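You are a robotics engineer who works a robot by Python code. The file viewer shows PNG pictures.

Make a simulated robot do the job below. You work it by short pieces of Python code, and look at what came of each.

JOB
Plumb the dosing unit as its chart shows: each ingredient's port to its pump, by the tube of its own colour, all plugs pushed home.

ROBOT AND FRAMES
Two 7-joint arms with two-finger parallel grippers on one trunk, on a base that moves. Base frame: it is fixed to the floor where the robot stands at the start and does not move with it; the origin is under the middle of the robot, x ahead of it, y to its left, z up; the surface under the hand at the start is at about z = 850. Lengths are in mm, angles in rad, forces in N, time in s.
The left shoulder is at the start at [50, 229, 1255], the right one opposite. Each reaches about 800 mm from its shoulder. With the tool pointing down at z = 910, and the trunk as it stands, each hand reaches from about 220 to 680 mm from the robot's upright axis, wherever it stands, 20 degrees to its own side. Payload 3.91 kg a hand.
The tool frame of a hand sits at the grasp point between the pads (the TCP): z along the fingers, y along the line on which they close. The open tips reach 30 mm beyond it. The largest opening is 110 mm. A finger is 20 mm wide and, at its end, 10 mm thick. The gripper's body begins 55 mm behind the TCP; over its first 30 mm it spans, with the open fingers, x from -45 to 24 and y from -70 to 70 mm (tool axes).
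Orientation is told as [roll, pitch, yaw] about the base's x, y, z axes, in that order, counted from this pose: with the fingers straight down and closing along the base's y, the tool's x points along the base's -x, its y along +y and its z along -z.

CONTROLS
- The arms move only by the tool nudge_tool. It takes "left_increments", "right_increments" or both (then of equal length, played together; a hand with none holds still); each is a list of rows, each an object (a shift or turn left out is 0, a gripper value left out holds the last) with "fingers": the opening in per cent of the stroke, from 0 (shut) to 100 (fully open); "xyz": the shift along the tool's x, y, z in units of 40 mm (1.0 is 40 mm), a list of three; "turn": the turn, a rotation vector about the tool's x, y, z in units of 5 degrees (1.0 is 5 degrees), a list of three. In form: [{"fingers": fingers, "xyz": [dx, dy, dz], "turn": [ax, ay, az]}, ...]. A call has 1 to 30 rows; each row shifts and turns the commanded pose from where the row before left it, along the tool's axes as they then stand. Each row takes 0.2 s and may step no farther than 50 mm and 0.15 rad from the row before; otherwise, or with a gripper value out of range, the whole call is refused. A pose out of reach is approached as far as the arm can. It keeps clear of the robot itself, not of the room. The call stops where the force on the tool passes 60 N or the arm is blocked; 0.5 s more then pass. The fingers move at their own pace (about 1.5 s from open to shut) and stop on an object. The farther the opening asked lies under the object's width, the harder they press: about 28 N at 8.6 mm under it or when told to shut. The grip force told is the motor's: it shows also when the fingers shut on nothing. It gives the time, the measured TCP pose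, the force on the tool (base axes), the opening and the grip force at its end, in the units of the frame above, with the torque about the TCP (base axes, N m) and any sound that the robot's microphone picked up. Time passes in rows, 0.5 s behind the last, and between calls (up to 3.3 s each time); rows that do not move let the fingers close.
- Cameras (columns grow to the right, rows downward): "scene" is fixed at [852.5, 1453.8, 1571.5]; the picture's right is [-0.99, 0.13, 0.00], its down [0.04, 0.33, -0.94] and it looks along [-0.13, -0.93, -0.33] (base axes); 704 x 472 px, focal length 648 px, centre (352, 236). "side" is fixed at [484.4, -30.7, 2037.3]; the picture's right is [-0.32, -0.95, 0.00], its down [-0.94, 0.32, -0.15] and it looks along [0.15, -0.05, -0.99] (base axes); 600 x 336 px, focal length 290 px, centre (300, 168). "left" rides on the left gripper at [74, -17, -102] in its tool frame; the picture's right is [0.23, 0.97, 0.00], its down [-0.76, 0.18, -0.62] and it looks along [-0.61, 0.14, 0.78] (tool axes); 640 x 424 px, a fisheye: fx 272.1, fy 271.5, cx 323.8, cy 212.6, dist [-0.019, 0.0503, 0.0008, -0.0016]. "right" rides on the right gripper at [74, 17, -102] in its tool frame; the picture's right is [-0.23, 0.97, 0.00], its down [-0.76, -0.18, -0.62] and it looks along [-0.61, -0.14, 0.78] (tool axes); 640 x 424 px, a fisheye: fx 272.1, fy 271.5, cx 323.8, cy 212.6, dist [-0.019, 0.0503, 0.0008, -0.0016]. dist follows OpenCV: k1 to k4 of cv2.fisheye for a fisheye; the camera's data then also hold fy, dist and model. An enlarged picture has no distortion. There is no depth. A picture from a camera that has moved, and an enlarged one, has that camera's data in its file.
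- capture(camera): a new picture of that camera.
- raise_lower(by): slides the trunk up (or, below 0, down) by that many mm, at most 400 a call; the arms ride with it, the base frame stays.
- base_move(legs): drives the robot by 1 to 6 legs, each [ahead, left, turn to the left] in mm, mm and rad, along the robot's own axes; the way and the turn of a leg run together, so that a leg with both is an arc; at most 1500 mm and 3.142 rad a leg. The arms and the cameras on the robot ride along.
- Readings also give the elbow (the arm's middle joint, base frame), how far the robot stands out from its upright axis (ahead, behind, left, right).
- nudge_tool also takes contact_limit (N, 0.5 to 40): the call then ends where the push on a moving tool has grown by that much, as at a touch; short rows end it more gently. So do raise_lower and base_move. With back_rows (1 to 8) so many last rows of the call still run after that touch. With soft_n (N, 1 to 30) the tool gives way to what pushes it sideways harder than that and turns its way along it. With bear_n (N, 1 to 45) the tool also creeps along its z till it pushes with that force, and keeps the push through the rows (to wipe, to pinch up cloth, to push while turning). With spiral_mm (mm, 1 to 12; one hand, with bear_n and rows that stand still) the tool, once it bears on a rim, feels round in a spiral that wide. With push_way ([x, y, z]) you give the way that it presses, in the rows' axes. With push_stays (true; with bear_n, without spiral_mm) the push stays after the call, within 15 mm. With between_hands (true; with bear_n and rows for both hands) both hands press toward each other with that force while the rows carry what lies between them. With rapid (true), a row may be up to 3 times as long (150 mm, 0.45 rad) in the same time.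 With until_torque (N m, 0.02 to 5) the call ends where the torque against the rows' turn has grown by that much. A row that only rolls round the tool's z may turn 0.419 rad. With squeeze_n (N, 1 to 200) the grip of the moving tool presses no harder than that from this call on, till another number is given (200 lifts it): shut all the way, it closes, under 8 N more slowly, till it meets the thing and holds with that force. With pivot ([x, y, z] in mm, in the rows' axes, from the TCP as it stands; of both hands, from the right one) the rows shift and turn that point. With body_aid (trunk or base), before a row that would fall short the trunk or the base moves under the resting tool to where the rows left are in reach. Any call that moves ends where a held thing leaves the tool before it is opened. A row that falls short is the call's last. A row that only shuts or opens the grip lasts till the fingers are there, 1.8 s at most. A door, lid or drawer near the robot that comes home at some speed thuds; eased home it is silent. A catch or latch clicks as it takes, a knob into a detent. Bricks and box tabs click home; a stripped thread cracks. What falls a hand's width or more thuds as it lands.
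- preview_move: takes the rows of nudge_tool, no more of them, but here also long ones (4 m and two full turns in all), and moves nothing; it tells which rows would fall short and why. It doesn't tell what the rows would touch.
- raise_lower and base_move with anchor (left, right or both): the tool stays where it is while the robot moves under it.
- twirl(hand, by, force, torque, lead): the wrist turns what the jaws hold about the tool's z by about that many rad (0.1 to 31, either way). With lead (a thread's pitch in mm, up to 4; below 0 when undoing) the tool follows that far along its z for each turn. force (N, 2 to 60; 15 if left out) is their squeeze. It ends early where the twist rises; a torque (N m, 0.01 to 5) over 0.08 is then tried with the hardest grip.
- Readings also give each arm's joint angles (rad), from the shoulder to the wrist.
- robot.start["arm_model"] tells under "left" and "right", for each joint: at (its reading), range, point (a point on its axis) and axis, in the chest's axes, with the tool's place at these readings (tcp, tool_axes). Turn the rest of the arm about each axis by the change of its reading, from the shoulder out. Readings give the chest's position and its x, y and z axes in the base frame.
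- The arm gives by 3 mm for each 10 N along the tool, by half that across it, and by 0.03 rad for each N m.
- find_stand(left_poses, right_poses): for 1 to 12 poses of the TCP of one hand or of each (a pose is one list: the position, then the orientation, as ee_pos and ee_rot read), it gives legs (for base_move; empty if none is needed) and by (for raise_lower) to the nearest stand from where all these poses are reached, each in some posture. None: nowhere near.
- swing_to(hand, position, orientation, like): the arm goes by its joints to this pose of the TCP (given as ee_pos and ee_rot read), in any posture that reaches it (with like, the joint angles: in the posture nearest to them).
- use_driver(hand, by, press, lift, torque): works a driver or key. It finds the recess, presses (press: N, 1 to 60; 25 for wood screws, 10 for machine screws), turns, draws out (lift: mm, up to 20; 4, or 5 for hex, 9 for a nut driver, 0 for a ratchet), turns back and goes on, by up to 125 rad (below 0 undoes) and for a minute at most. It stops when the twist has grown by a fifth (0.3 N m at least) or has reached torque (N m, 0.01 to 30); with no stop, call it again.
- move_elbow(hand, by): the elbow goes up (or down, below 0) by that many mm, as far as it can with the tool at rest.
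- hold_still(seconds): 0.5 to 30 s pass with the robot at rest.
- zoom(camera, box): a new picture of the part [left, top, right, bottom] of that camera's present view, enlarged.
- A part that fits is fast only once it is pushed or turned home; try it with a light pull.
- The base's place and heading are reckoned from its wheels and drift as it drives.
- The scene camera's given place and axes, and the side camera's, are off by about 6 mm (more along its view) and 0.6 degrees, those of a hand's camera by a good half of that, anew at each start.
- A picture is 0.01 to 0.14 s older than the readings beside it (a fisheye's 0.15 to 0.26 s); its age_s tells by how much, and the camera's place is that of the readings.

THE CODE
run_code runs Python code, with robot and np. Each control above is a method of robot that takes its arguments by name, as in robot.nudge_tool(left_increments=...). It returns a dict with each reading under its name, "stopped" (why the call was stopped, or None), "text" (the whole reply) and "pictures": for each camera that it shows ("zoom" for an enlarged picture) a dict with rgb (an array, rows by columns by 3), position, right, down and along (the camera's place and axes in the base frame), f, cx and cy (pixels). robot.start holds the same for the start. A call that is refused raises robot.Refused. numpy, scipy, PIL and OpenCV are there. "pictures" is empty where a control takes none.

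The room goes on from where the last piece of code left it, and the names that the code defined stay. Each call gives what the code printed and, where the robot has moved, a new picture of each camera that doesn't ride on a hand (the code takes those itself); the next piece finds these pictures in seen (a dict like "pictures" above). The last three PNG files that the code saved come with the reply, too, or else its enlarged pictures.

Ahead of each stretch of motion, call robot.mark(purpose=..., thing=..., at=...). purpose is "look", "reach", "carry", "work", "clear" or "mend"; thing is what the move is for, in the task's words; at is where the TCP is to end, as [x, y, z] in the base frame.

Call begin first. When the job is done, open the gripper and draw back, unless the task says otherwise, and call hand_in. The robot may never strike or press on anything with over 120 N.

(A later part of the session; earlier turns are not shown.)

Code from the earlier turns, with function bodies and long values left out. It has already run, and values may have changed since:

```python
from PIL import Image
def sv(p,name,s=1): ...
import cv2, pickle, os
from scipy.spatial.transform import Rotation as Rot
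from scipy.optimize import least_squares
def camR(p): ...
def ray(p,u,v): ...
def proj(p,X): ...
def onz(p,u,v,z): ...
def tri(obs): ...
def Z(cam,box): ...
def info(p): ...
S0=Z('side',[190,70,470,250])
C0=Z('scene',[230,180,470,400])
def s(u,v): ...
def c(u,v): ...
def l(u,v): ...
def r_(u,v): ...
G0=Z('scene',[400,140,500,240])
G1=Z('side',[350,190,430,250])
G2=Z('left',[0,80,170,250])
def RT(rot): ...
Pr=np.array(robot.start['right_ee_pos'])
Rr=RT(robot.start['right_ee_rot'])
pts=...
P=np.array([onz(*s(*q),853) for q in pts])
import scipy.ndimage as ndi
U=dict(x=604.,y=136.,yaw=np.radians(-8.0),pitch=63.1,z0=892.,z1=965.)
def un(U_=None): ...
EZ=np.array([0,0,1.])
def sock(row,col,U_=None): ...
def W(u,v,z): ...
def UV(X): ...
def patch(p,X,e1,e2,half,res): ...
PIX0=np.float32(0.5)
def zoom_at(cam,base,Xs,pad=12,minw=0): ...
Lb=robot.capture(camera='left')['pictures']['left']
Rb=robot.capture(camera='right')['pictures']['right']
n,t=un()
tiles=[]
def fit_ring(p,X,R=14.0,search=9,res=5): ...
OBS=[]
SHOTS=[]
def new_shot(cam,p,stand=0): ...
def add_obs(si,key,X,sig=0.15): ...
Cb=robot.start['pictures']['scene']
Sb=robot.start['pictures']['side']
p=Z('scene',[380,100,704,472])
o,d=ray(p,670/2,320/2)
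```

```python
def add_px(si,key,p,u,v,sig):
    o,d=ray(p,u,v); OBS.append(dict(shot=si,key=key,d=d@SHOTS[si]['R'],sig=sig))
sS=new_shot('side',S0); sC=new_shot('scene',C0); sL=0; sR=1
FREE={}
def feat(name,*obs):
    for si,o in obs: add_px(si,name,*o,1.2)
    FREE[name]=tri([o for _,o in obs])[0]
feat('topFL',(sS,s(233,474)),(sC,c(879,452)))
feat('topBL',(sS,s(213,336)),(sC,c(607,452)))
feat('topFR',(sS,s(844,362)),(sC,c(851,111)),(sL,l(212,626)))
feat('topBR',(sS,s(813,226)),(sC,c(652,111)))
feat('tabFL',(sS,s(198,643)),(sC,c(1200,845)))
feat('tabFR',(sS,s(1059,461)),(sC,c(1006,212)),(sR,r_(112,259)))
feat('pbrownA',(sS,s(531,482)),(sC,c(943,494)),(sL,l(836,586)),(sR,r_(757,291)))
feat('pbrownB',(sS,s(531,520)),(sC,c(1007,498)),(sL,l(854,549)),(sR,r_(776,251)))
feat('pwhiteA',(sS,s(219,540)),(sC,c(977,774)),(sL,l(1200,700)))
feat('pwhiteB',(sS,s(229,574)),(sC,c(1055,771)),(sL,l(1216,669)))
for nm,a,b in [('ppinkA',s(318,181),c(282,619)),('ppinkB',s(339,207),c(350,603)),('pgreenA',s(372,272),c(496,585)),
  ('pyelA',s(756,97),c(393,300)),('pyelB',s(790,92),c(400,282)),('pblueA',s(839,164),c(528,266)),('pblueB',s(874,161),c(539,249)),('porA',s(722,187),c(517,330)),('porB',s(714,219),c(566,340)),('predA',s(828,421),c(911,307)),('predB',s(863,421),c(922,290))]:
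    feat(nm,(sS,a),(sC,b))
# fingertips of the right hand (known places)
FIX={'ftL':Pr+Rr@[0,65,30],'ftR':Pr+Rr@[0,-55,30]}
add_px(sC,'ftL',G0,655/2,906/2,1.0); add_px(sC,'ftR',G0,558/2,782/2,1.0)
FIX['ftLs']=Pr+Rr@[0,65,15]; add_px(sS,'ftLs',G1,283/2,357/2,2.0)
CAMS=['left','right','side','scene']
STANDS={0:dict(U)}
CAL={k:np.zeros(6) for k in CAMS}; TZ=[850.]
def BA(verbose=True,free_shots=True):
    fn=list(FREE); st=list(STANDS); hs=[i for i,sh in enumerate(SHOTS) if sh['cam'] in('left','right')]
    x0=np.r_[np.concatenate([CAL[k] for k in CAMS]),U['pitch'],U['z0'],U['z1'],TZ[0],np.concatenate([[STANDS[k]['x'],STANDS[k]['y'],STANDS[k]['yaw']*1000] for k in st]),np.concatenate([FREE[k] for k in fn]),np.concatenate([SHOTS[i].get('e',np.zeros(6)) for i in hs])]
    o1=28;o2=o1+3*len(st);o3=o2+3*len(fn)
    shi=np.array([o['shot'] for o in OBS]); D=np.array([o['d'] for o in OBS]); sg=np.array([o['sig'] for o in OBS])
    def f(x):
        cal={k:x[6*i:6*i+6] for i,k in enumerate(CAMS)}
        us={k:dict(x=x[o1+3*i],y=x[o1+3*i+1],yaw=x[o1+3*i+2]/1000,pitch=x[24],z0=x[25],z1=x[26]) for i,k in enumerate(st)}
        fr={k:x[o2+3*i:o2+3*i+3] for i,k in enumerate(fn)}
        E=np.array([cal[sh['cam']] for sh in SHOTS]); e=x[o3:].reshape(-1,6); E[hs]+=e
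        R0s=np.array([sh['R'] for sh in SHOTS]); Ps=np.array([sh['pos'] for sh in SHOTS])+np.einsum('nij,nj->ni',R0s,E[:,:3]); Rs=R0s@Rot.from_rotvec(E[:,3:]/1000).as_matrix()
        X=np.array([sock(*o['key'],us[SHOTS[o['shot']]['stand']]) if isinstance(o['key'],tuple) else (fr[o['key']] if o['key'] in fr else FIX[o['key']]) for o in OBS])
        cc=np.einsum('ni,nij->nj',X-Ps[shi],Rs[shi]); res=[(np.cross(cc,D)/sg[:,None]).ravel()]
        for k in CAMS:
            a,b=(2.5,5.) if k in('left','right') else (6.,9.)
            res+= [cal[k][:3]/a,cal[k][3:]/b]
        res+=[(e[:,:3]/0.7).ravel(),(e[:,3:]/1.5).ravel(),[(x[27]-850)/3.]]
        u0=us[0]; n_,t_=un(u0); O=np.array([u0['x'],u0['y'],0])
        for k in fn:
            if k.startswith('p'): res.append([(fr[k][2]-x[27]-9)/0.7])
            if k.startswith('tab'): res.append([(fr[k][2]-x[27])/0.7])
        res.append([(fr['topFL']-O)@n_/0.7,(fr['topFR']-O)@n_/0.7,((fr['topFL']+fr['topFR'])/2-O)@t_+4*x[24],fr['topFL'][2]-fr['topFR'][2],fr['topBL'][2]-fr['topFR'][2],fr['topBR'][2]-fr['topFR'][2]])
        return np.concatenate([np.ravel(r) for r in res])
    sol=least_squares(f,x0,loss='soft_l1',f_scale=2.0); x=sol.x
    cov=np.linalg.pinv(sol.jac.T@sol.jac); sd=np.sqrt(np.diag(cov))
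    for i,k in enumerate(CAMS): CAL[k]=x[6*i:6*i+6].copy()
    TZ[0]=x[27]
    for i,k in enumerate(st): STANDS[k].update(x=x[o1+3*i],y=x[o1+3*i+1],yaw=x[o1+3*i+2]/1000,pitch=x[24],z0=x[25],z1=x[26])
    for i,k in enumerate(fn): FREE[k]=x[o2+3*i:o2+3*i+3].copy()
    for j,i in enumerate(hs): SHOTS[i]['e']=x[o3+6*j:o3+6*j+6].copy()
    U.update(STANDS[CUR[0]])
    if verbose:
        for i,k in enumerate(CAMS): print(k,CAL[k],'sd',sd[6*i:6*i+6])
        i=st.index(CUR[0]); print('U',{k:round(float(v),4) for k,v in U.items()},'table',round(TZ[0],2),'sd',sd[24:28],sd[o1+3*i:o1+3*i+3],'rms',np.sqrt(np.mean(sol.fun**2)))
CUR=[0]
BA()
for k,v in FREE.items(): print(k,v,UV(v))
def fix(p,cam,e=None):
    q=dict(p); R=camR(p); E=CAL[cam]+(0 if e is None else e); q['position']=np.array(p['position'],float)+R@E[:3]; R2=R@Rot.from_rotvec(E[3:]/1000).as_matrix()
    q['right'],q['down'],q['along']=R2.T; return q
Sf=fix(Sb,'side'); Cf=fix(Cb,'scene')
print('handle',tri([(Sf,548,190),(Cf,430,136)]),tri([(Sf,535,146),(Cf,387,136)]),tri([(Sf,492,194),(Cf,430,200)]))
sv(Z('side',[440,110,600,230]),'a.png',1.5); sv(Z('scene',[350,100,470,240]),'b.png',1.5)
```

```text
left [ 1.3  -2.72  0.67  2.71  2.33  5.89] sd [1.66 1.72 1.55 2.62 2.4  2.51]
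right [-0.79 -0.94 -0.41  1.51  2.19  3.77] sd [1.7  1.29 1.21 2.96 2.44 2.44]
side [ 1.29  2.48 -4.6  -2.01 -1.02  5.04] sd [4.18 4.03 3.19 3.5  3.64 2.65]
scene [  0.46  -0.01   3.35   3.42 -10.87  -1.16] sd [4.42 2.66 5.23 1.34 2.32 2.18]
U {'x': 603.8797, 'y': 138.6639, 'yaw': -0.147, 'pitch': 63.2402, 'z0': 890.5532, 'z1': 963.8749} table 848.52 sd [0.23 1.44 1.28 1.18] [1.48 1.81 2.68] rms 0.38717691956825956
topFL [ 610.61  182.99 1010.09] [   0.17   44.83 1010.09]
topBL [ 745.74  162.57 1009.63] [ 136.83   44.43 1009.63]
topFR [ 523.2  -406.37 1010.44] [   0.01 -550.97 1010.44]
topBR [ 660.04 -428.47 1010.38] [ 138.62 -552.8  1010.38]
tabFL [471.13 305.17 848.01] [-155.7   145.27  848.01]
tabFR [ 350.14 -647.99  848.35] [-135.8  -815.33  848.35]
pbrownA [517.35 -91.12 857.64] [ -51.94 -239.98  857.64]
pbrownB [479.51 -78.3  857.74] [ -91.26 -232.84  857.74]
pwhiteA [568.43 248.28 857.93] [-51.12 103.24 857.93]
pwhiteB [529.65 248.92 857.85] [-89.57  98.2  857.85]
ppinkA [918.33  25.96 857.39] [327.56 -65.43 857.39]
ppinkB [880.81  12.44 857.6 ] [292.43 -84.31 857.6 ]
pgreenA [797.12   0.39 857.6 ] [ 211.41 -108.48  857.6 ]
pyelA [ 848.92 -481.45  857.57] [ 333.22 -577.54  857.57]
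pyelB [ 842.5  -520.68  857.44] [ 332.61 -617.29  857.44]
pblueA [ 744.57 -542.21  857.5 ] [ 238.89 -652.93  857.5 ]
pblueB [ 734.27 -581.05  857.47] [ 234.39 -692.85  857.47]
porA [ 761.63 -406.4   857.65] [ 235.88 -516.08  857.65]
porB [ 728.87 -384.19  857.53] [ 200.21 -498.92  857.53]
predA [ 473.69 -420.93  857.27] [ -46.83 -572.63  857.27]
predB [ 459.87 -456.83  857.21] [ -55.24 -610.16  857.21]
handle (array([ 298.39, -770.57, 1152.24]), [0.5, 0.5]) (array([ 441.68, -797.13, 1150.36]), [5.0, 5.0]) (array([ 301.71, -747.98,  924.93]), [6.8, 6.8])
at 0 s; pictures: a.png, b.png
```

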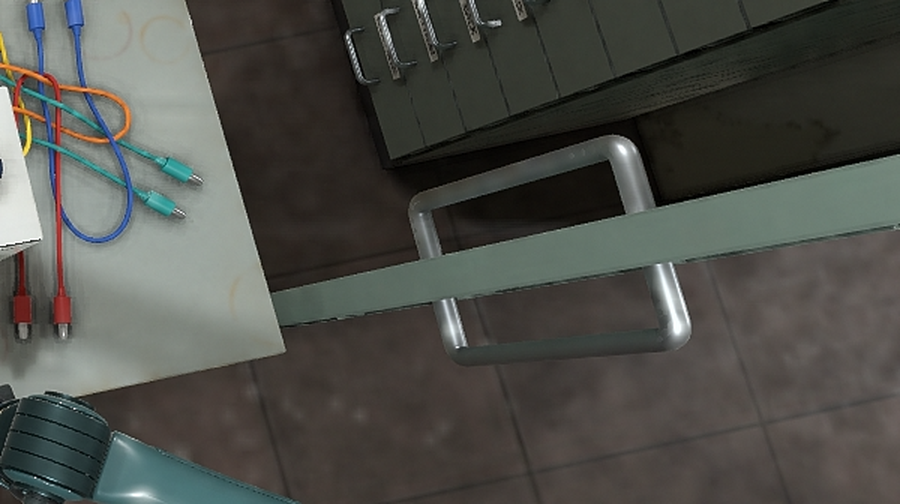

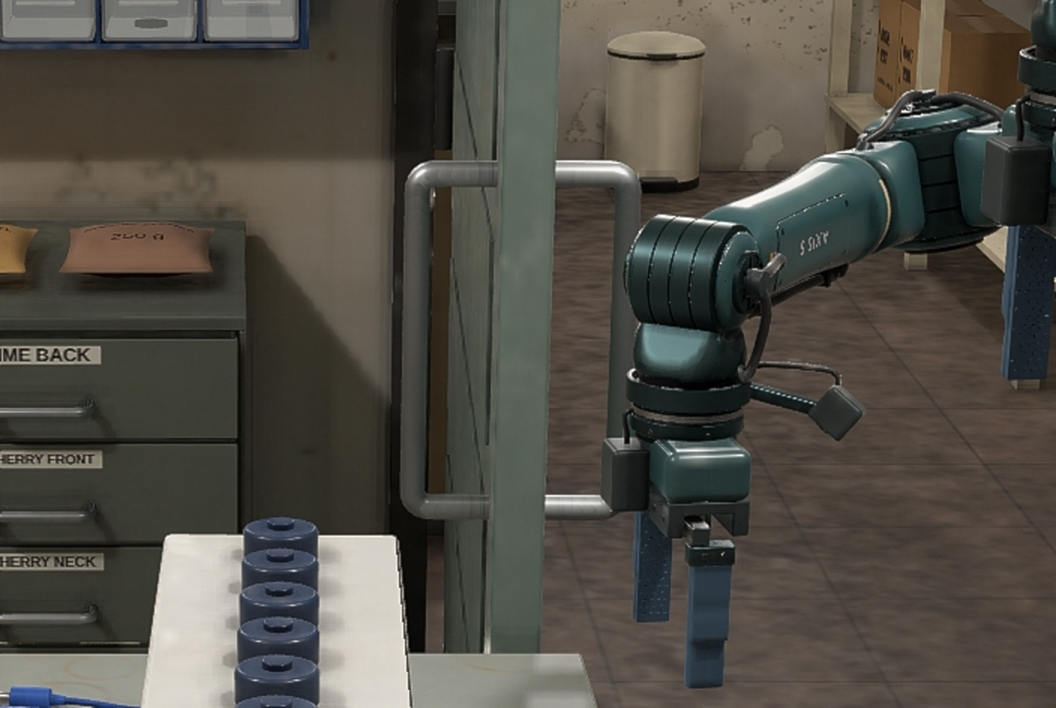

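```python
AM=robot.start['arm_model']; ST=dict(robot.start)
def upd(r):
    for k,v in r.items():
        if k!='pictures': ST[k]=v
    return r
def pose(h): return np.array(ST[h+'_ee_pos'],float),RT(ST[h+'_ee_rot'])
def rpy(R): return Rot.from_matrix(R@np.diag([-1.,1,-1])).as_euler('xyz')
def chest(): return np.array(ST['chest position'],float),np.array(ST['chest axes'],float).T
def rotm(ax,a):
    K=np.array([[0,-ax[2],ax[1]],[ax[2],0,-ax[0]],[-ax[1],ax[0],0]]); return np.eye(3)+np.sin(a)*K+(1-np.cos(a))*K@K
AX={h:np.array(AM[h]['axis'])/np.linalg.norm(AM[h]['axis'],axis=1)[:,None] for h in AM}; PT={h:np.array(AM[h]['point']) for h in AM}; RG={h:np.array(AM[h]['range']) for h in AM}
def fk(h,q,ch=None):
    cp,cR=ch or chest(); R=cR.copy(); p=cp.copy(); pts=[];axs=[]
    for i in range(7):
        pts.append(R@PT[h][i]+p); axs.append(R@AX[h][i])
        Ri=rotm(AX[h][i],q[i]-AM[h]['at'][i]); p=p+R@(PT[h][i]-Ri@PT[h][i]); R=R@Ri
    return R@AM[h]['tcp']+p,R@np.array(AM[h]['tool_axes']).T,np.array(pts),np.array(axs)
def ik(h,P,R,q0,ch=None,it=60,mid=0.0):
    q=np.array(q0,float); lo,hi=RG[h].T
    for _ in range(it):
        p,Rm,pts,axs=fk(h,q,ch); e=np.r_[(P-p)/300,Rot.from_matrix(R@Rm.T).as_rotvec()]
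        J=np.r_[np.cross(axs,p-pts).T/300,axs.T]
        w=np.ones(7)
        for _2 in range(3):
            Jw=J*w; Ji=Jw.T@np.linalg.inv(Jw@Jw.T+1e-3*np.eye(6)); dq=w*(Ji@e)
            if mid: 
                g=-mid*((2*q-lo-hi)/(hi-lo))**5; dq+=w*((np.eye(7)-Ji@Jw)@(g*w))
            bad=((q+dq<lo+0.03)|(q+dq>hi-0.03))&(w>0)
            if not bad.any(): break
            w[bad]=0
        dq*=min(1,0.3/max(np.abs(dq).max(),1e-9)); q=np.clip(q+dq,lo+0.02,hi-0.02)
        if np.abs(e).max()<3e-4 and not mid: break
    p,Rm,pts,axs=fk(h,q,ch)
    return q,np.linalg.norm(P-p),np.linalg.norm(Rot.from_matrix(R@Rm.T).as_rotvec()),pts
def Q(h): return np.array(ST[h+'_joint angles'])
for h in AM: print(fk(h,Q(h))[0],pose(h)[0])
def Rgrip(yaw,phi,over=True):
    a=np.array([np.cos(yaw),np.sin(yaw),0]); z=a*np.sin(phi)-EZ*np.cos(phi); x=a*np.cos(phi)+EZ*np.sin(phi)
    if not over: x=-x
    return np.array([x,np.cross(z,x),z]).T
from scipy.interpolate import PchipInterpolator,CubicSpline
from scipy.spatial.transform import RotationSpline
def plan(h,wps,step=42,rstep=0.135,start=None,g0=None,ramp=3):
    """wps: (pos,R,gap or None). Smooth path through them, as a list of (pos,R,gap)."""
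    P0,R0_=start or pose(h); g=ST[h+'_finger_gap'] if g0 is None else g0
    Ps=[P0];Rs=[R0_];Gs=[g]; anyg=False
    for w in wps:
        Ps.append(np.array(w[0],float)); Rs.append(Rs[-1] if w[1] is None else w[1])
        if len(w)>2 and w[2] is not None: g=w[2]; anyg=True
        Gs.append(g)
    ang=[Rot.from_matrix(Rs[i].T@Rs[i+1]).as_rotvec() for i in range(len(Ps)-1)]
    d=[max(np.linalg.norm(Ps[i+1]-Ps[i])/step,np.linalg.norm(ang[i])/rstep,1e-2) for i in range(len(Ps)-1)]
    s_=np.r_[0,np.cumsum(d)]; fp=PchipInterpolator(s_,np.array(Ps))
    def fr(x):
        i=min(np.searchsorted(s_,x,side='right')-1,len(d)-1); return Rs[i]@Rot.from_rotvec(ang[i]*(x-s_[i])/d[i]).as_matrix()
    ss=np.linspace(0,s_[-1],400); pp=fp(ss); rr=Rot.from_matrix([fr(x) for x in ss])
    m=np.r_[0,np.cumsum(np.maximum(np.linalg.norm(np.diff(pp,axis=0),axis=1)/step,(rr[:-1].inv()*rr[1:]).magnitude()/rstep)+1e-9)]
    N=1
    while True:
        k=np.arange(N); w=np.minimum(1,np.minimum((k+1)/ramp,(N-k)/ramp))
        if w.sum()>=m[-1]: break
        N+=1
    sx=np.interp(np.cumsum(w)/w.sum()*m[-1],m,ss)
    gg=[Gs[min(np.searchsorted(s_,x-1e-9,side='right'),len(Gs)-1)] if anyg else None for x in sx]
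    return [(fp(x),fr(x),g_) for x,g_ in zip(sx,gg)]
def rows_of(h,path,start=None):
    P,R=start or pose(h); rows=[]
    for p,Rm,g in path:
        row=dict(xyz=[float(v) for v in R.T@(p-P)/40],turn=[float(v) for v in np.degrees(Rot.from_matrix(R.T@Rm).as_rotvec())/5])
        if g is not None: row['fingers']=float(np.clip(g/1.1,0,100))
        rows.append(row); P,R=p,Rm
    return rows
def brief(r,h):
    print(' t',r['time_s'],'stop',r['stopped'],'pos',r[h+'_ee_pos'],'rot',r[h+'_ee_rot'],'F',r[h+'_wrist_force'],'gap',r[h+'_finger_gap'],'grip',r[h+'_grasp_force'],'\n  q',r[h+'_joint angles'],'elbow',r[h+'_elbow'],'chest',r['chest position'])
    known=('time_s','left_','right_','trunk travel','robot x','stands out','chest ')
    for ln in r['text'].split('\n'):
        if not ln.startswith(known): print('  >',ln)
def simq(h,path,ch=None,q=None):
    q=Q(h) if q is None else q; out=[]
    for p,R,g in path:
        q,e,er,pts=ik(h,p,R,q,ch,it=12,mid=0.15); out.append((q,e,er,pts))
    return out
def preview(h,path):
    k=int(np.ceil(len(path)/30)); pp=path[::-1][::k][::-1]
    r=robot.preview_move(**{h+'_increments':rows_of(h,pp)}); print('preview',len(path),'rows:',r['text'])
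def go(h,path,quiet=False,**kw):
    rows=rows_of(h,path); k=int(np.ceil(len(rows)/30)); m=int(np.ceil(len(rows)/k))
    for i in range(0,len(rows),m):
        r=upd(robot.nudge_tool(**{h+'_increments':rows[i:i+m]},**kw))
        if r['stopped']: break
    if not quiet:
        brief(r,h); P,R=pose(h); print('  err',P-path[-1][0],np.round(Rot.from_matrix(R@path[-1][1].T).as_rotvec()*1000,1))
    return r
def topview(p,X,half,res,yaw=0):
    a=np.array([np.cos(yaw),np.sin(yaw),0]); b=np.array([np.sin(yaw),-np.cos(yaw),0])
    return patch(p,X,a,b,half,res)[0]
PL={k[1:]:FREE[k].copy() for k in FREE if k.startswith('p')}
PL['tealA']=onz(fix(S0,'side'),964/2,300/2,857.5);PL['tealB']=onz(fix(S0,'side'),948/2,330/2,857.5)
YAW=dict(brownA=72,brownB=72,whiteA=90,whiteB=85,pinkA=-72,pinkB=-72,greenA=-98,yelA=-10,yelB=-10,blueA=-14,blueB=-14,orA=58,orB=58,redA=160,redB=160,tealA=-138,tealB=-138)
tiles=[]
for k in YAW:
    z=fix(zoom_at('side',Sf,PL[k],minw=40),'side'); im=topview(z,PL[k],36,4,np.radians(YAW[k])).copy()
    cv2.line(im,(0,144),(288,144),(255,255,255),1); cv2.line(im,(144,0),(144,288),(255,255,255),1); cv2.putText(im,k,(5,20),0,0.7,(255,255,255),2); tiles.append(im)
tiles.append(tiles[-1]*0)
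Image.fromarray(np.vstack([np.hstack(tiles[i:i+6]) for i in (0,6,12)])).save('a.png')
```

```text
[ 287.31   33.69 1225.25] [ 286.5   32.6 1224.3]
[ 379.43 -293.99 1001.19] [ 378.7 -294.5  999.4]
at 0 s; pictures: a.png
```

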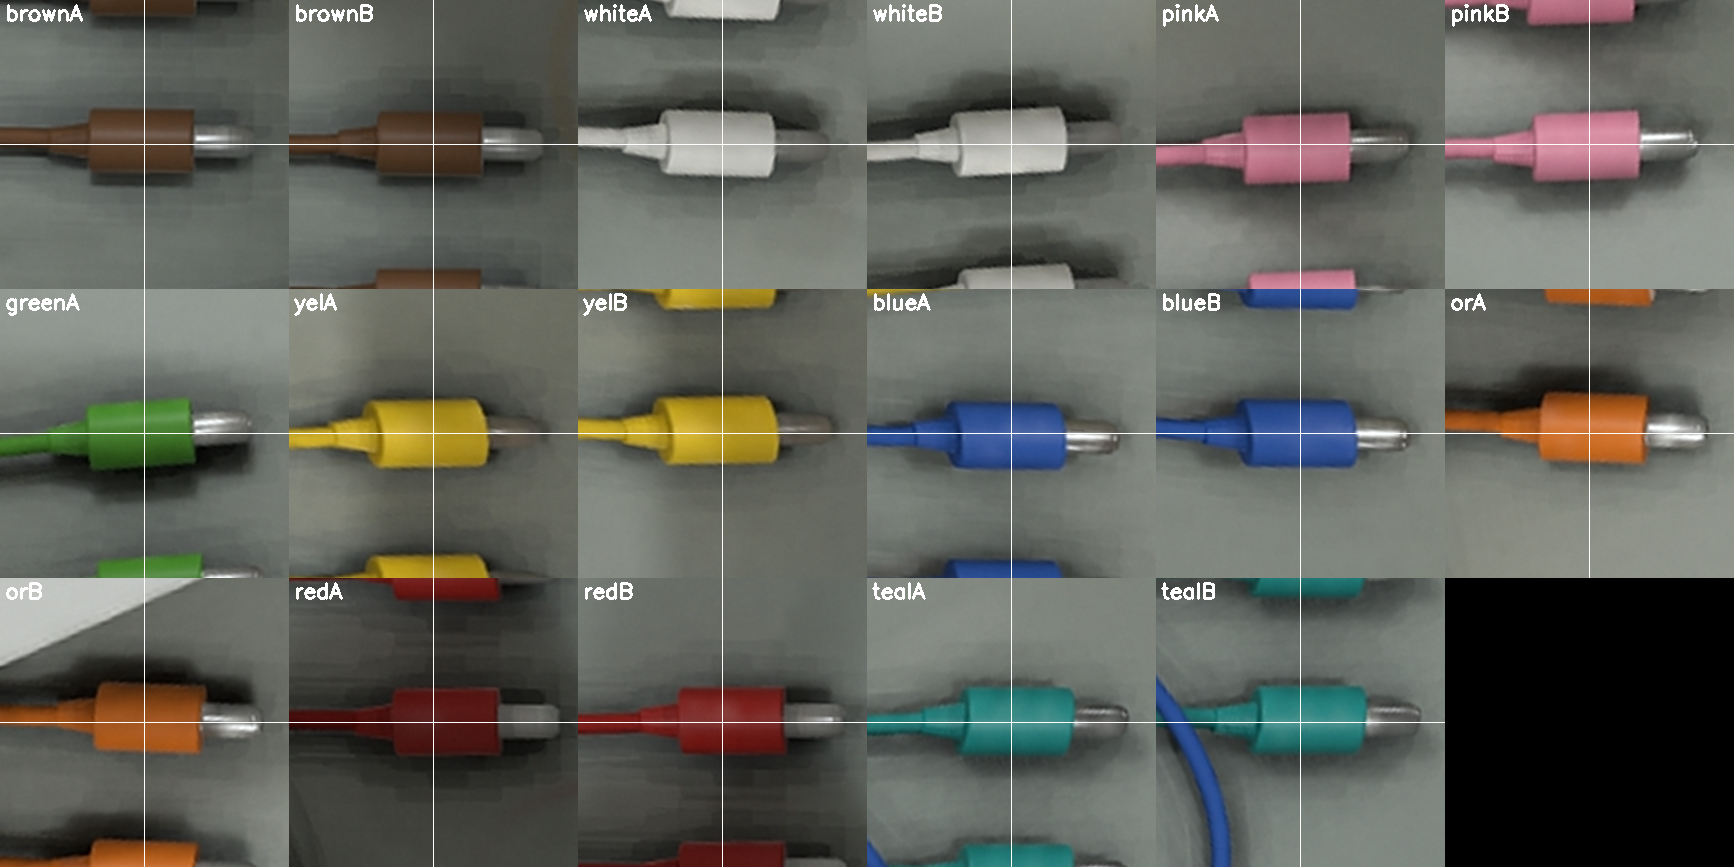

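```python
n,t=un()
def Rhang(yaw,phi):
    # plug hangs pin-down; tool z is phi under the level, along yaw; camera on the pin's side
    hh=np.array([np.cos(yaw),np.sin(yaw),0]); z=hh*np.cos(phi)-EZ*np.sin(phi); x=-EZ*np.cos(phi)-hh*np.sin(phi)
    return np.array([x,np.cross(z,x),z]).T
def pz(P,R): return [float(v) for v in np.r_[P,rpy(R)]]
for h,cp,pp,dy in [('right',9,6,0.5),('right',7,4,0.5),('right',6,8,0.5),('left',1,3,-0.5),('left',4,7,-0.5)]:
    Ph=W(-200,-63.2*(cp-1),490); Rh=Rhang(U['yaw']+dy,np.radians(25)); Ri=Rgrip(U['yaw'],np.radians(25)); Pi=sock(1,pp)-n*25+EZ*22
    r=robot.find_stand(**{h+'_poses':[pz(Ph,Rh),pz(Pi,Ri)]}); print(h,cp,pp,r['text'] if r else r)
h='right'; ph=np.radians(30); Rg=Rgrip(np.radians(72),ph)
path=plan(h,[(PL['brownB']+[-30,-60,130],Rot.from_rotvec([0,0,0.5]).as_matrix()@Rg,32),(PL['brownB']+[0,0,80],Rg)])
preview(h,path)
for o in simq(h,path)[::3]: print(o[0],round(o[1],1),o[3][3])
```

```text
right 9 6 legs: []
by: -300.0
right 7 4 legs: []
by: -200.0
right 6 8 legs: [[0.0, 75.0, 0.0]]
by: -300.0
left 1 3 legs: [[0.0, -75.0, 0.0]]
by: -300.0
left 4 7 legs: [[0.0, -150.0, 0.0], [0.0, 0.0, -0.262]]
by: -300.0
preview 17 rows: every row is in reach
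[ 1.17  1.19 -1.33  2.07 -1.75  1.52 -2.23] 0.0 [ 174.72 -508.38 1208.46]
[ 1.29  1.09 -1.47  1.96 -1.59  1.46 -1.92] 0.0 [ 206.4  -493.07 1214.28]
[ 1.31  0.99 -1.5   1.85 -1.46  1.38 -1.59] 0.0 [ 231.92 -475.59 1210.28]
[ 1.28  0.9  -1.47  1.76 -1.39  1.27 -1.26] 0.0 [ 249.61 -458.78 1197.73]
[ 1.22  0.82 -1.44  1.73 -1.44  1.11 -0.86] 0.0 [ 262.24 -441.99 1180.72]
[ 1.14  0.71 -1.47  1.71 -1.74  0.94 -0.37] 0.0 [ 276.23 -415.15 1154.48]
at 0 s; pictures: scene, side
```

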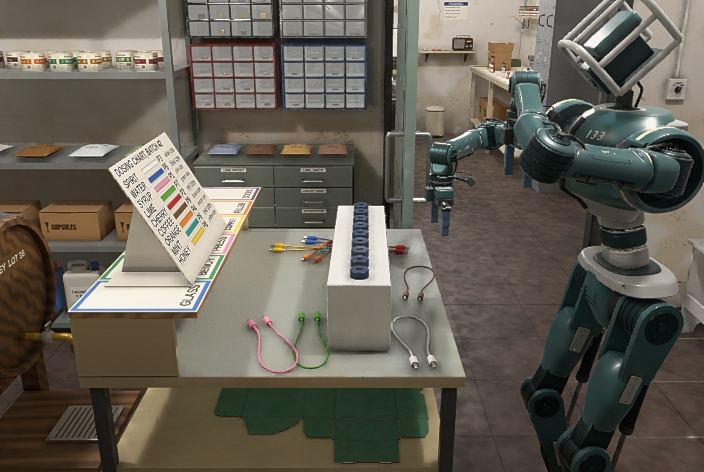

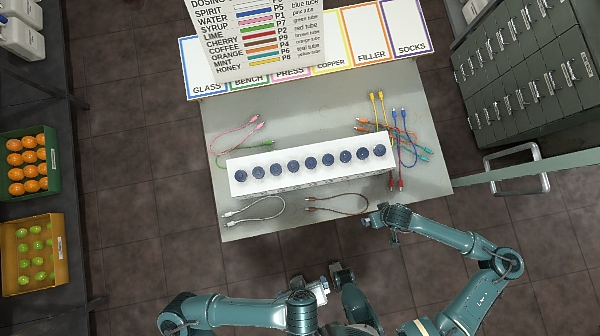

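```python
def grasp_pose(C,yaw,phi,over=True,clear=1.2,back=4.5):
    R=Rgrip(yaw,phi,over); a=np.array([np.cos(yaw),np.sin(yaw),0])
    C1=np.array([C[0],C[1],TZ[0]+clear])+a*(13-back-20*np.cos(phi))
    return C1-R@np.array([-10 if over else 10,0,30.]),R
h='right'; ph=np.radians(30)
Pg,Rg=grasp_pose(PL['brownB'],np.radians(72),ph); print(Pg)
hov=Pg+EZ*45
path=plan(h,[(hov+[-22,-45,55],Rot.from_rotvec([0,0,0.45]).as_matrix()@Rg,32),(hov,Rg)])
robot.mark(purpose='reach',thing='brown tube plug',at=[float(v) for v in Pg])
r=go(h,path)
b=robot.capture(camera='right')['pictures']['right']; sv(b,'a.png',1.5)
z=zoom_at('right',fix(b,'right'),PL['brownB'],minw=150); sv(z,'b.png',1.5)
print(np.array(b['position']),pose(h)[1].T@(np.array(b['position'])-pose(h)[0]), pose(h)[1].T@camR(b))
```

```text
[474.82 -92.72 880.7 ]
 t 3.8 stop None pos [476.6, -92.7, 926.7] rot [-0.005, 0.528, -1.885] F [0.3, -0.1, -0.3] gap 31.9 grip 0.1 
  q [0.927, 0.693, -1.223, 1.698, -1.864, 1.049, -0.387] elbow [254.2, -412.5, 1106.1] chest [0.4, 1.2, 1255.9]
  > right joints allow a turn about the tool's z of: [4.014, -2.618]
  err [1.78 0.02 1.  ] [5.5 2.8 2.5]
[ 498.4  -86.7 1051.7] [  73.72   18.37 -101.8 ] [[-0.23 -0.76 -0.61]
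 [ 0.97 -0.18 -0.14]
 [ 0.   -0.62  0.78]]
at 4 s; pictures: scene, side, a.png, b.png
```

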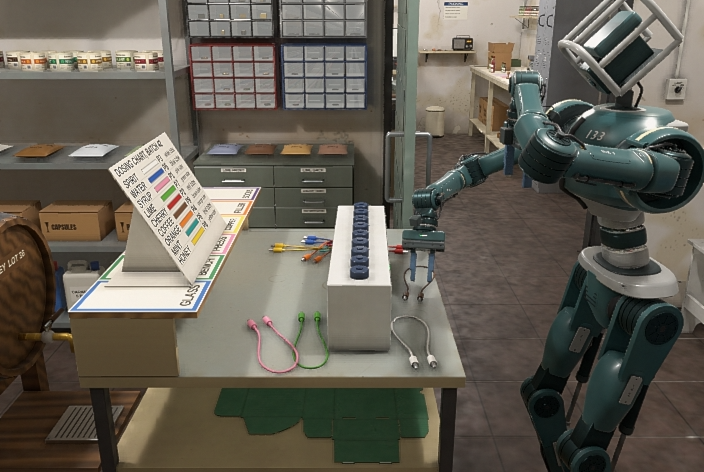

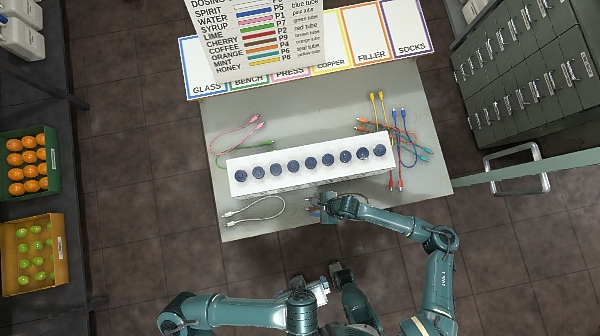

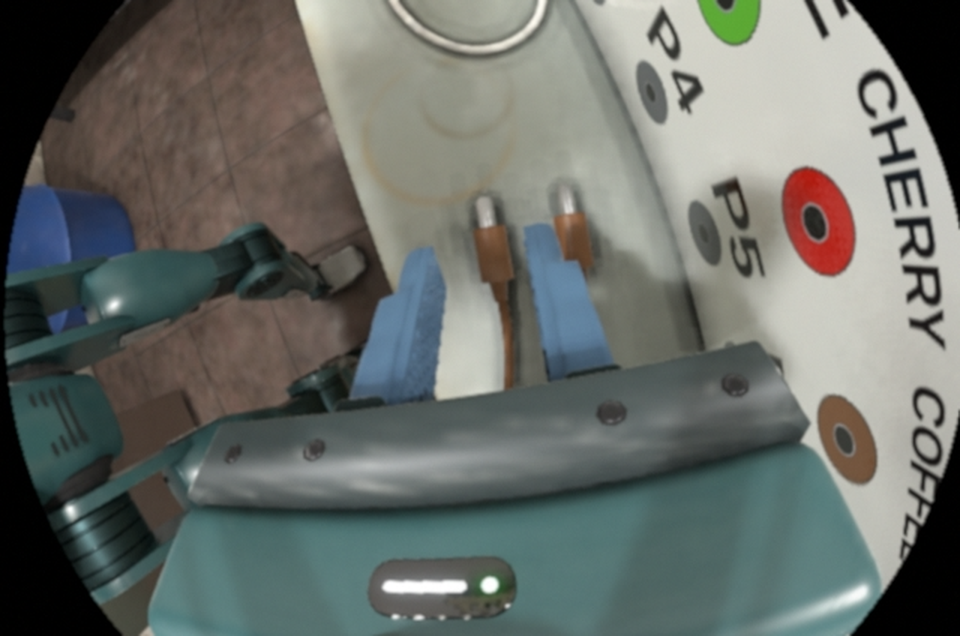

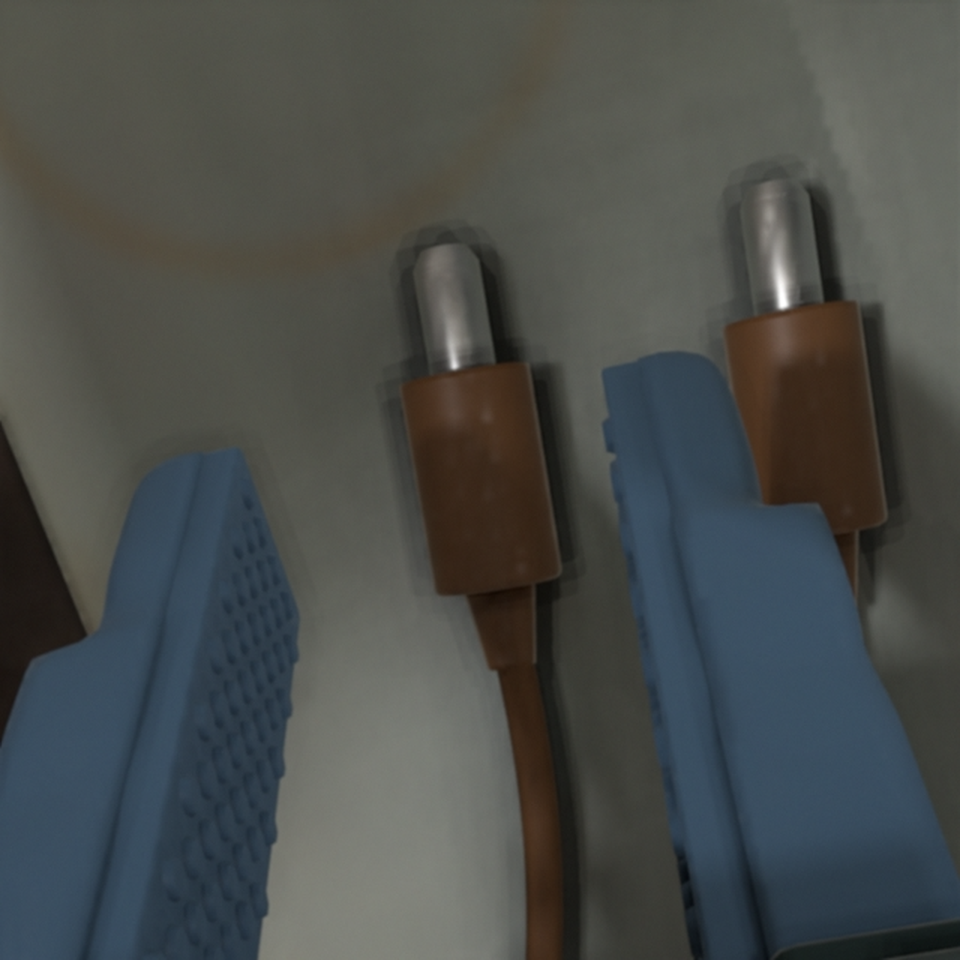

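```python
def plug_pts(O,C,a,r=8.,parts=('side','pin','front','rear')):
    d=O-C; sa=d@a; d=d-a*sa; D=np.linalg.norm(d); e1=d/D; e2=np.cross(a,e1); P=[];N=[];L=[]
    for sg in (1,-1):
        if 'side' in parts:
            for s_ in np.linspace(-11.5,11.5,14):
                nn=r/D*e1+sg*np.sqrt(1-(r/D)**2)*e2; P.append(C+s_*a+r*nn); N.append(nn); L.append(0)
        if 'pin' in parts:
            for s_ in np.linspace(16,23,5):
                nn=4/D*e1+sg*np.sqrt(1-(4/D)**2)*e2; P.append(C+s_*a+4*nn); N.append(nn); L.append(1)
    for nm,sg,lab in (('front',1,2),('rear',-1,3)):
        if nm not in parts: continue
        vis=sg*sa>13
        for th in np.linspace(-1.1,1.1,12):
            if vis and abs(th)<0.62: continue
            rad=(-1 if vis else 1)*np.cos(th)*e1+np.sin(th)*e2; P.append(C+sg*12.9*a+(r-0.3)*rad); N.append(sg*a); L.append(lab)
    return np.array(P),np.array(N),np.array(L)
def fit_plug(p,C0,a0,mk,x0,prior,searches=(3.,1.5,0.7,0.5),parts=('side','pin','front','rear'),draw=None,mask=None):
    """mk(x)->(C,a,r); prior(x)->residuals"""
    im=cv2.GaussianBlur(p['rgb'].astype(np.float32),(0,0),1.0); O=np.array(p['position'],float); x=np.array(x0,float)
    im=np.sqrt(im+4)*16
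    for sr in searches:
        C,a,r=mk(x); P,N,L=plug_pts(O,C,a,r,parts); uv=proj(p,P); sc=p['f']/((C-O)@camR(p)[:,2])
        nv=proj(p,P+N*0.5)-uv; nv/=np.linalg.norm(nv,axis=1)[:,None]
        ks=np.arange(-sr*sc,sr*sc+0.1,0.5); tg=[];ok=[]
        for i in range(len(P)):
            xy=uv[i]+ks[:,None]*nv[i]-0.5
            pr=np.stack([ndi.map_coordinates(im[...,c_],[xy[:,1],xy[:,0]],order=1,mode='nearest') for c_ in range(3)],-1)
            gr=np.gradient(pr,axis=0); lum=gr.mean(1,keepdims=True); gm=np.sqrt((lum[:,0]**2)+9*((gr-lum)**2).sum(1))
            k=np.argmax(gm*np.exp(-0.5*(ks/(sr*sc))**2)); w=np.clip(gm-0.6*gm[k],0,None)*(np.abs(ks-ks[k])<2.5)
            tg.append(uv[i]+nv[i]*(w*ks).sum()/max(w.sum(),1e-9)); ok.append(gm[k]>0.7 and (mask is None or mask(P[i],L[i])))
        tg=np.array(tg); ok=np.array(ok); sa0=(O-C)@a
        def f(x):
            C,a,r=mk(x); P2=plug_pts(O,C,a,r,parts)[0]
            if len(P2)!=len(P): P2=P+(C-mk(xs)[0])
            return np.r_[(((proj(p,P2)-tg)*nv).sum(1)/sc/0.12)[ok],prior(x)]
        xs=x.copy(); sol=least_squares(f,x,loss='cauchy',f_scale=max(1.,sr*2)); x=sol.x
    C,a,r=mk(x); res=sol.fun[:ok.sum()]*0.12
    if draw:
        o=cv2.resize(p['rgb'].astype(np.uint8),None,fx=1.5,fy=1.5,interpolation=cv2.INTER_CUBIC); o=(255*(o/255.)**0.75).astype(np.uint8)
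        for q_ in proj(p,plug_pts(O,C,a,r)[0]): cv2.circle(o,tuple(int(v) for v in q_*1.5),2,(255,255,0),-1)
        cv2.drawMarker(o,tuple(int(v) for v in proj(p,C+28*a)[0]*1.5),(0,255,255),0,10,1)
        Image.fromarray(o).save(draw)
    return x,C,a,int((np.abs(res)<0.25).sum()),len(P)
def plug_on_table(p,C0,yaw0,zsig=0.3,**kw):
    mk=lambda x:(x[:3],np.array([np.cos(x[3]/50),np.sin(x[3]/50),0]),8.)
    x,C,a,ni,nt=fit_plug(p,C0,None,mk,[C0[0],C0[1],TZ[0]+8,yaw0*50],lambda x:[(x[2]-TZ[0]-8)/zsig],**kw)
    print('plug',C,'yaw',round(np.degrees(x[3]/50),1),'inl',ni,'/',nt); return C,x[3]/50
def shoot_sockets(cam,keys,minw=100,nmin=40,show=None,search=6):
    b=robot.capture(camera=cam)['pictures'][cam]; bf=fix(b,cam); si=new_shot(cam,b,CUR[0]); tiles=[]
    for k in keys:
        uv=proj(bf,sock(*k))[0]
        if not(8<uv[0]<632 and 8<uv[1]<416): continue
        n,t=un(); Xs=[sock(*k)+a_*22*t+b_*22*EZ for a_ in(-1,1) for b_ in(-1,1)]
        try: z=zoom_at(cam,bf,np.array(Xs),pad=2,minw=minw)
        except robot.Refused as e: continue
        zf=fix(z,cam); f=fit_ring(zf,sock(*k),search=search)
        if f is None: print(cam,k,'none'); continue
        good=f['n']>=nmin and abs(f['R']-14.1)<0.5
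        print(cam,k,f['off'],round(f['R'],2),f['n'],'' if good else 'REJ'); tiles.append(f['im'])
        if good:
            u,v=proj(zf,f['X'])[0]; add_px(si,k,z,u,v,0.15)
    if show and tiles: Image.fromarray(np.hstack(tiles)).save(show)
    return si,b
import inspect
si,b=shoot_sockets('right',[(0,4),(0,5),(1,4),(1,5),(1,6)],show='c.png')
z=zoom_at('right',fix(b,'right'),PL['brownB'],minw=110)
plug_on_table(fix(z,'right'),PL['brownB'],np.radians(72),zsig=20,draw='a.png')
zl=zoom_at('left',fix(Lb,'left'),PL['brownB'],minw=100); sv(zl,'b.png',1.5)
z2=zoom_at('right',fix(b,'right'),PL['brownB'],minw=150); zf=fix(z2,'right'); P,R=pose('right')
for nm,(u,v),y in [('Lup',(238,449),-16),('Llow',(299,615),-16),('Rup',(603,369),16)]:
    o,d=ray(zf,u/1.5,v/1.5); o=R.T@(o-P); d=R.T@d; print(nm,o+d*(30-o[2])/d[2])
```

```text
right (0, 4) [-0.29  0.04] 14.08 55 
right (0, 5) [-0.7   2.78] 14.37 55 
right (1, 5) [-0.66  1.94] 14.31 72 
right (1, 6) [0.76 3.54] 14.59 64 
plug [481.44 -75.7  855.56] yaw 70.6 inl 57 / 62
Lup [ 10.27 -17.32  30.  ]
Llow [ -8.8  -17.14  30.  ]
Rup [10.4  16.91 30.  ]
at 4 s; pictures: c.png, a.png, b.png
```

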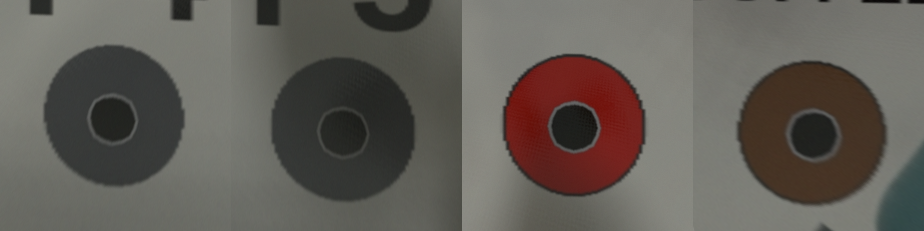

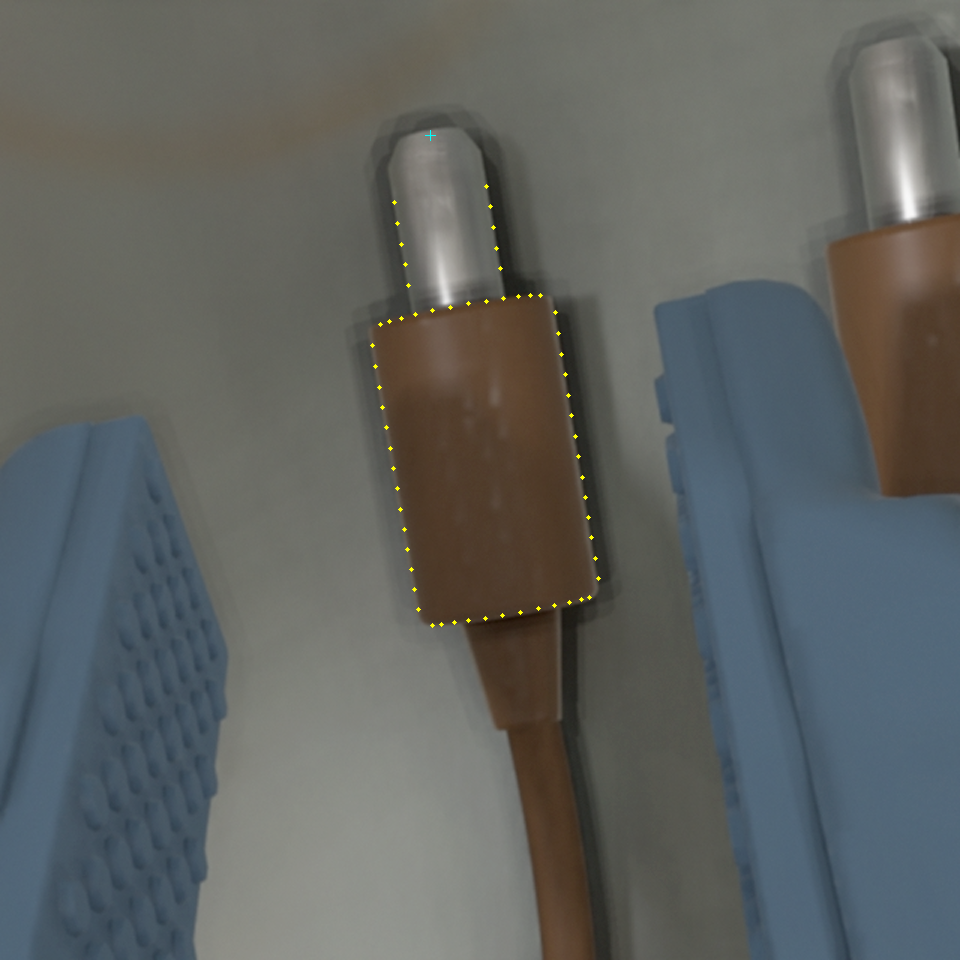

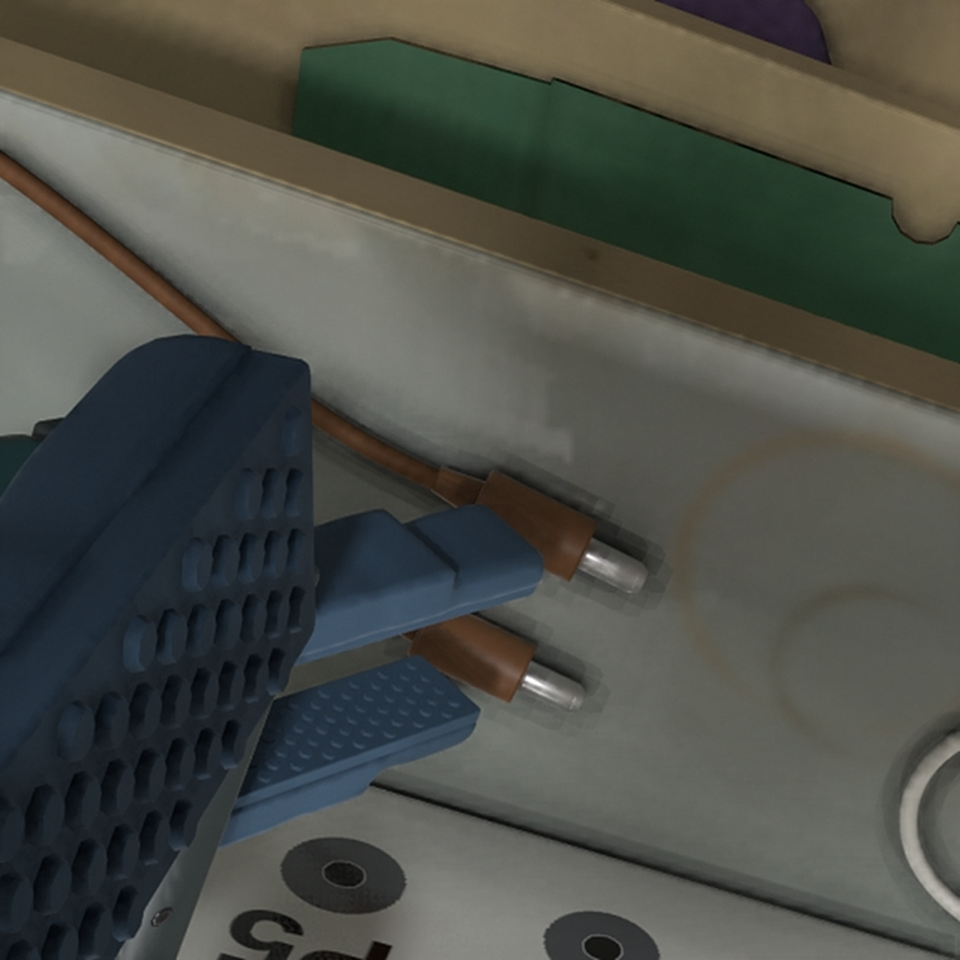

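```python
def BA(verbose=True,only=None):
    fn=list(FREE); st=list(STANDS); hs=[i for i,sh in enumerate(SHOTS) if sh['cam'] in('left','right')]
    x0=np.r_[np.concatenate([CAL[k] for k in CAMS]),U['pitch'],U['z0'],U['z1'],TZ[0],np.concatenate([[STANDS[k]['x'],STANDS[k]['y'],STANDS[k]['yaw']*1000] for k in st]),np.concatenate([FREE[k] for k in fn]),np.concatenate([SHOTS[i].get('e',np.zeros(6)) for i in hs])]
    o1=28;o2=o1+3*len(st);o3=o2+3*len(fn)
    shi=np.array([o['shot'] for o in OBS]); D=np.array([o['d'] for o in OBS]); sg=np.array([o['sig'] for o in OBS])
    iss=np.array([isinstance(o['key'],tuple) for o in OBS]); rc=np.array([o['key'] for o in OBS if isinstance(o['key'],tuple)]); sti=np.array([st.index(SHOTS[o['shot']]['stand']) for o in OBS if isinstance(o['key'],tuple)])
    isf=np.array([o['key'] in FREE for o in OBS]); fi=np.array([fn.index(o['key']) for o in OBS if o['key'] in FREE])
    Xb=np.array([FIX.get(o['key'],np.zeros(3)) for o in OBS]); R0s=np.array([sh['R'] for sh in SHOTS]); P0s=np.array([sh['pos'] for sh in SHOTS]); ci=np.array([CAMS.index(sh['cam']) for sh in SHOTS])
    pl=[i for i,k in enumerate(fn) if k.startswith('p')]; tb=[i for i,k in enumerate(fn) if k.startswith('tab')]
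    csig=np.array([[2.5]*3+[5.]*3]*2+[[6.]*3+[9.]*3]*2); sp=np.array([STANDS[k].get('prior',[0,0,0]) for k in st]); spw=np.array([[1/15,1/15,1/20] if 'prior' in STANDS[k] else [0,0,0] for k in st])
    def f(x):
        cal=x[:24].reshape(4,6); us=x[o1:o2].reshape(-1,3); F=x[o2:o3].reshape(-1,3); e=x[o3:].reshape(-1,6)
        E=cal[ci].copy(); E[hs]+=e
        Ps=P0s+np.einsum('nij,nj->ni',R0s,E[:,:3]); Rs=R0s@Rot.from_rotvec(E[:,3:]/1000).as_matrix()
        X=Xb.copy(); X[isf]=F[fi]; u_=us[sti]; d_=x[24]*(rc[:,1]-1)
        X[iss]=np.c_[u_[:,0]+np.sin(u_[:,2]/1000)*d_,u_[:,1]-np.cos(u_[:,2]/1000)*d_,np.where(rc[:,0]>0,x[26],x[25])]
        cc=np.einsum('ni,nij->nj',X-Ps[shi],Rs[shi]); res=[np.cross(cc,D)/sg[:,None],cal/csig,e[:,:3]/ESIG[0],e[:,3:]/ESIG[1],[(x[27]-TP[0])/TP[1]],(F[pl,2]-x[27]-8)/0.7,(F[tb,2]-x[27])/0.7,(us-sp)*spw]
        n_,t_=un(dict(yaw=us[0,2]/1000)); O=np.r_[us[0,:2],0]; a,b,c_,d=[F[fn.index(k)] for k in('topFL','topFR','topBL','topBR')]
        res.append([(a-O)@n_/0.7,(b-O)@n_/0.7,((a+b)/2-O)@t_+4*x[24],a[2]-b[2],c_[2]-b[2],d[2]-b[2]])
        return np.concatenate([np.ravel(r) for r in res])
    sol=least_squares(f,x0,loss='soft_l1',f_scale=2.0,max_nfev=25); x=sol.x
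    cov=np.linalg.pinv(sol.jac.T@sol.jac); sd=np.sqrt(np.diag(cov))
    for i,k in enumerate(CAMS): CAL[k]=x[6*i:6*i+6].copy()
    TZ[0]=x[27]
    for i,k in enumerate(st): STANDS[k].update(x=x[o1+3*i],y=x[o1+3*i+1],yaw=x[o1+3*i+2]/1000,pitch=x[24],z0=x[25],z1=x[26])
    for i,k in enumerate(fn): FREE[k]=x[o2+3*i:o2+3*i+3].copy()
    for j,i in enumerate(hs): SHOTS[i]['e']=x[o3+6*j:o3+6*j+6].copy()
    U.update({k:v for k,v in STANDS[CUR[0]].items() if k!='prior'})
    if verbose:
        for i,k in enumerate(CAMS[:2]): print(k,CAL[k],'sd',sd[6*i:6*i+6])
        i=st.index(CUR[0]); print('U',{k:round(float(v),4) for k,v in U.items()},'table',round(TZ[0],2),'sd',sd[24:28],sd[o1+3*i:o1+3*i+3],'rms',round(np.sqrt(np.mean(sol.fun**2)),2))
        print('last e',SHOTS[hs[-1]]['e'])
ESIG=[0.7,1.5]; TP=[850.,3.]
C,yw=plug_on_table(fix(z,'right'),PL['brownB'],np.radians(72),zsig=20)
u,v=proj(fix(z,'right'),C)[0]; add_px(si,'pbrownB',z,u,v,0.15)
zl=zoom_at('left',fix(Lb,'left'),PL['whiteB'],minw=80)
for k in ('whiteA','whiteB'):
    C_,_=plug_on_table(fix(zl,'left'),PL[k],np.radians(90),draw='b.png',searches=(4,2,1,0.8))
BA()
print([sh.get('e') for sh in SHOTS])
C,yw=plug_on_table(fix(z,'right',SHOTS[si]['e']),PL['brownB'],np.radians(72),zsig=20); print(FREE['pbrownB'])
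zf=fix(z2,'right',SHOTS[si]['e'])
for nm,(u,v),y in [('Lup',(238,449),-16),('Llow',(299,615),-16),('Rup',(603,369),16)]:
    o,d=ray(zf,u/1.5,v/1.5); o=R.T@(o-P); d=R.T@d; print(nm,o+d*(30-o[2])/d[2])
print(fk('right',Q('right'))[0],P)
```

```text
plug [481.44 -75.7  855.56] yaw 70.6 inl 57 / 62
plug [571.32 248.49 856.55] yaw 87.8 inl 51 / 56
plug [531.62 249.64 856.89] yaw 87.9 inl 53 / 56
left [ 2.48 -2.22  0.23  2.17  1.01  7.37] sd [1.48 1.56 1.53 2.55 2.29 2.44]
right [-0.52 -0.7  -1.93 -1.13  2.08  0.73] sd [0.83 0.88 1.08 1.97 2.14 2.98]
U {'x': 604.463, 'y': 139.1511, 'yaw': -0.1492, 'pitch': 63.2813, 'z0': 891.2294, 'z1': 964.5436} table 849.35 sd [0.2  1.14 1.03 0.99] [1.15 1.34 2.48] rms 0.52
last e [-0.09  0.49 -0.98 -1.41  0.4  -4.1 ]
[array([ 0.18, -0.16,  0.02,  0.19,  0.09,  0.54]), array([ 0.05, -0.56,  0.75,  1.28, -0.21,  4.45]), None, None, array([-0.09,  0.49, -0.98, -1.41,  0.4 , -4.1 ])]
plug [481.19 -76.81 858.12] yaw 71.0 inl 57 / 62
[481.08 -76.82 857.44]
Lup [  9.21 -17.95  30.  ]
Llow [-10.3  -17.67  30.  ]
Rup [ 9.63 17.   30.  ]
[477.87 -91.54 928.8 ] [476.6 -92.7 926.7]
at 4 s; pictures: b.png
```

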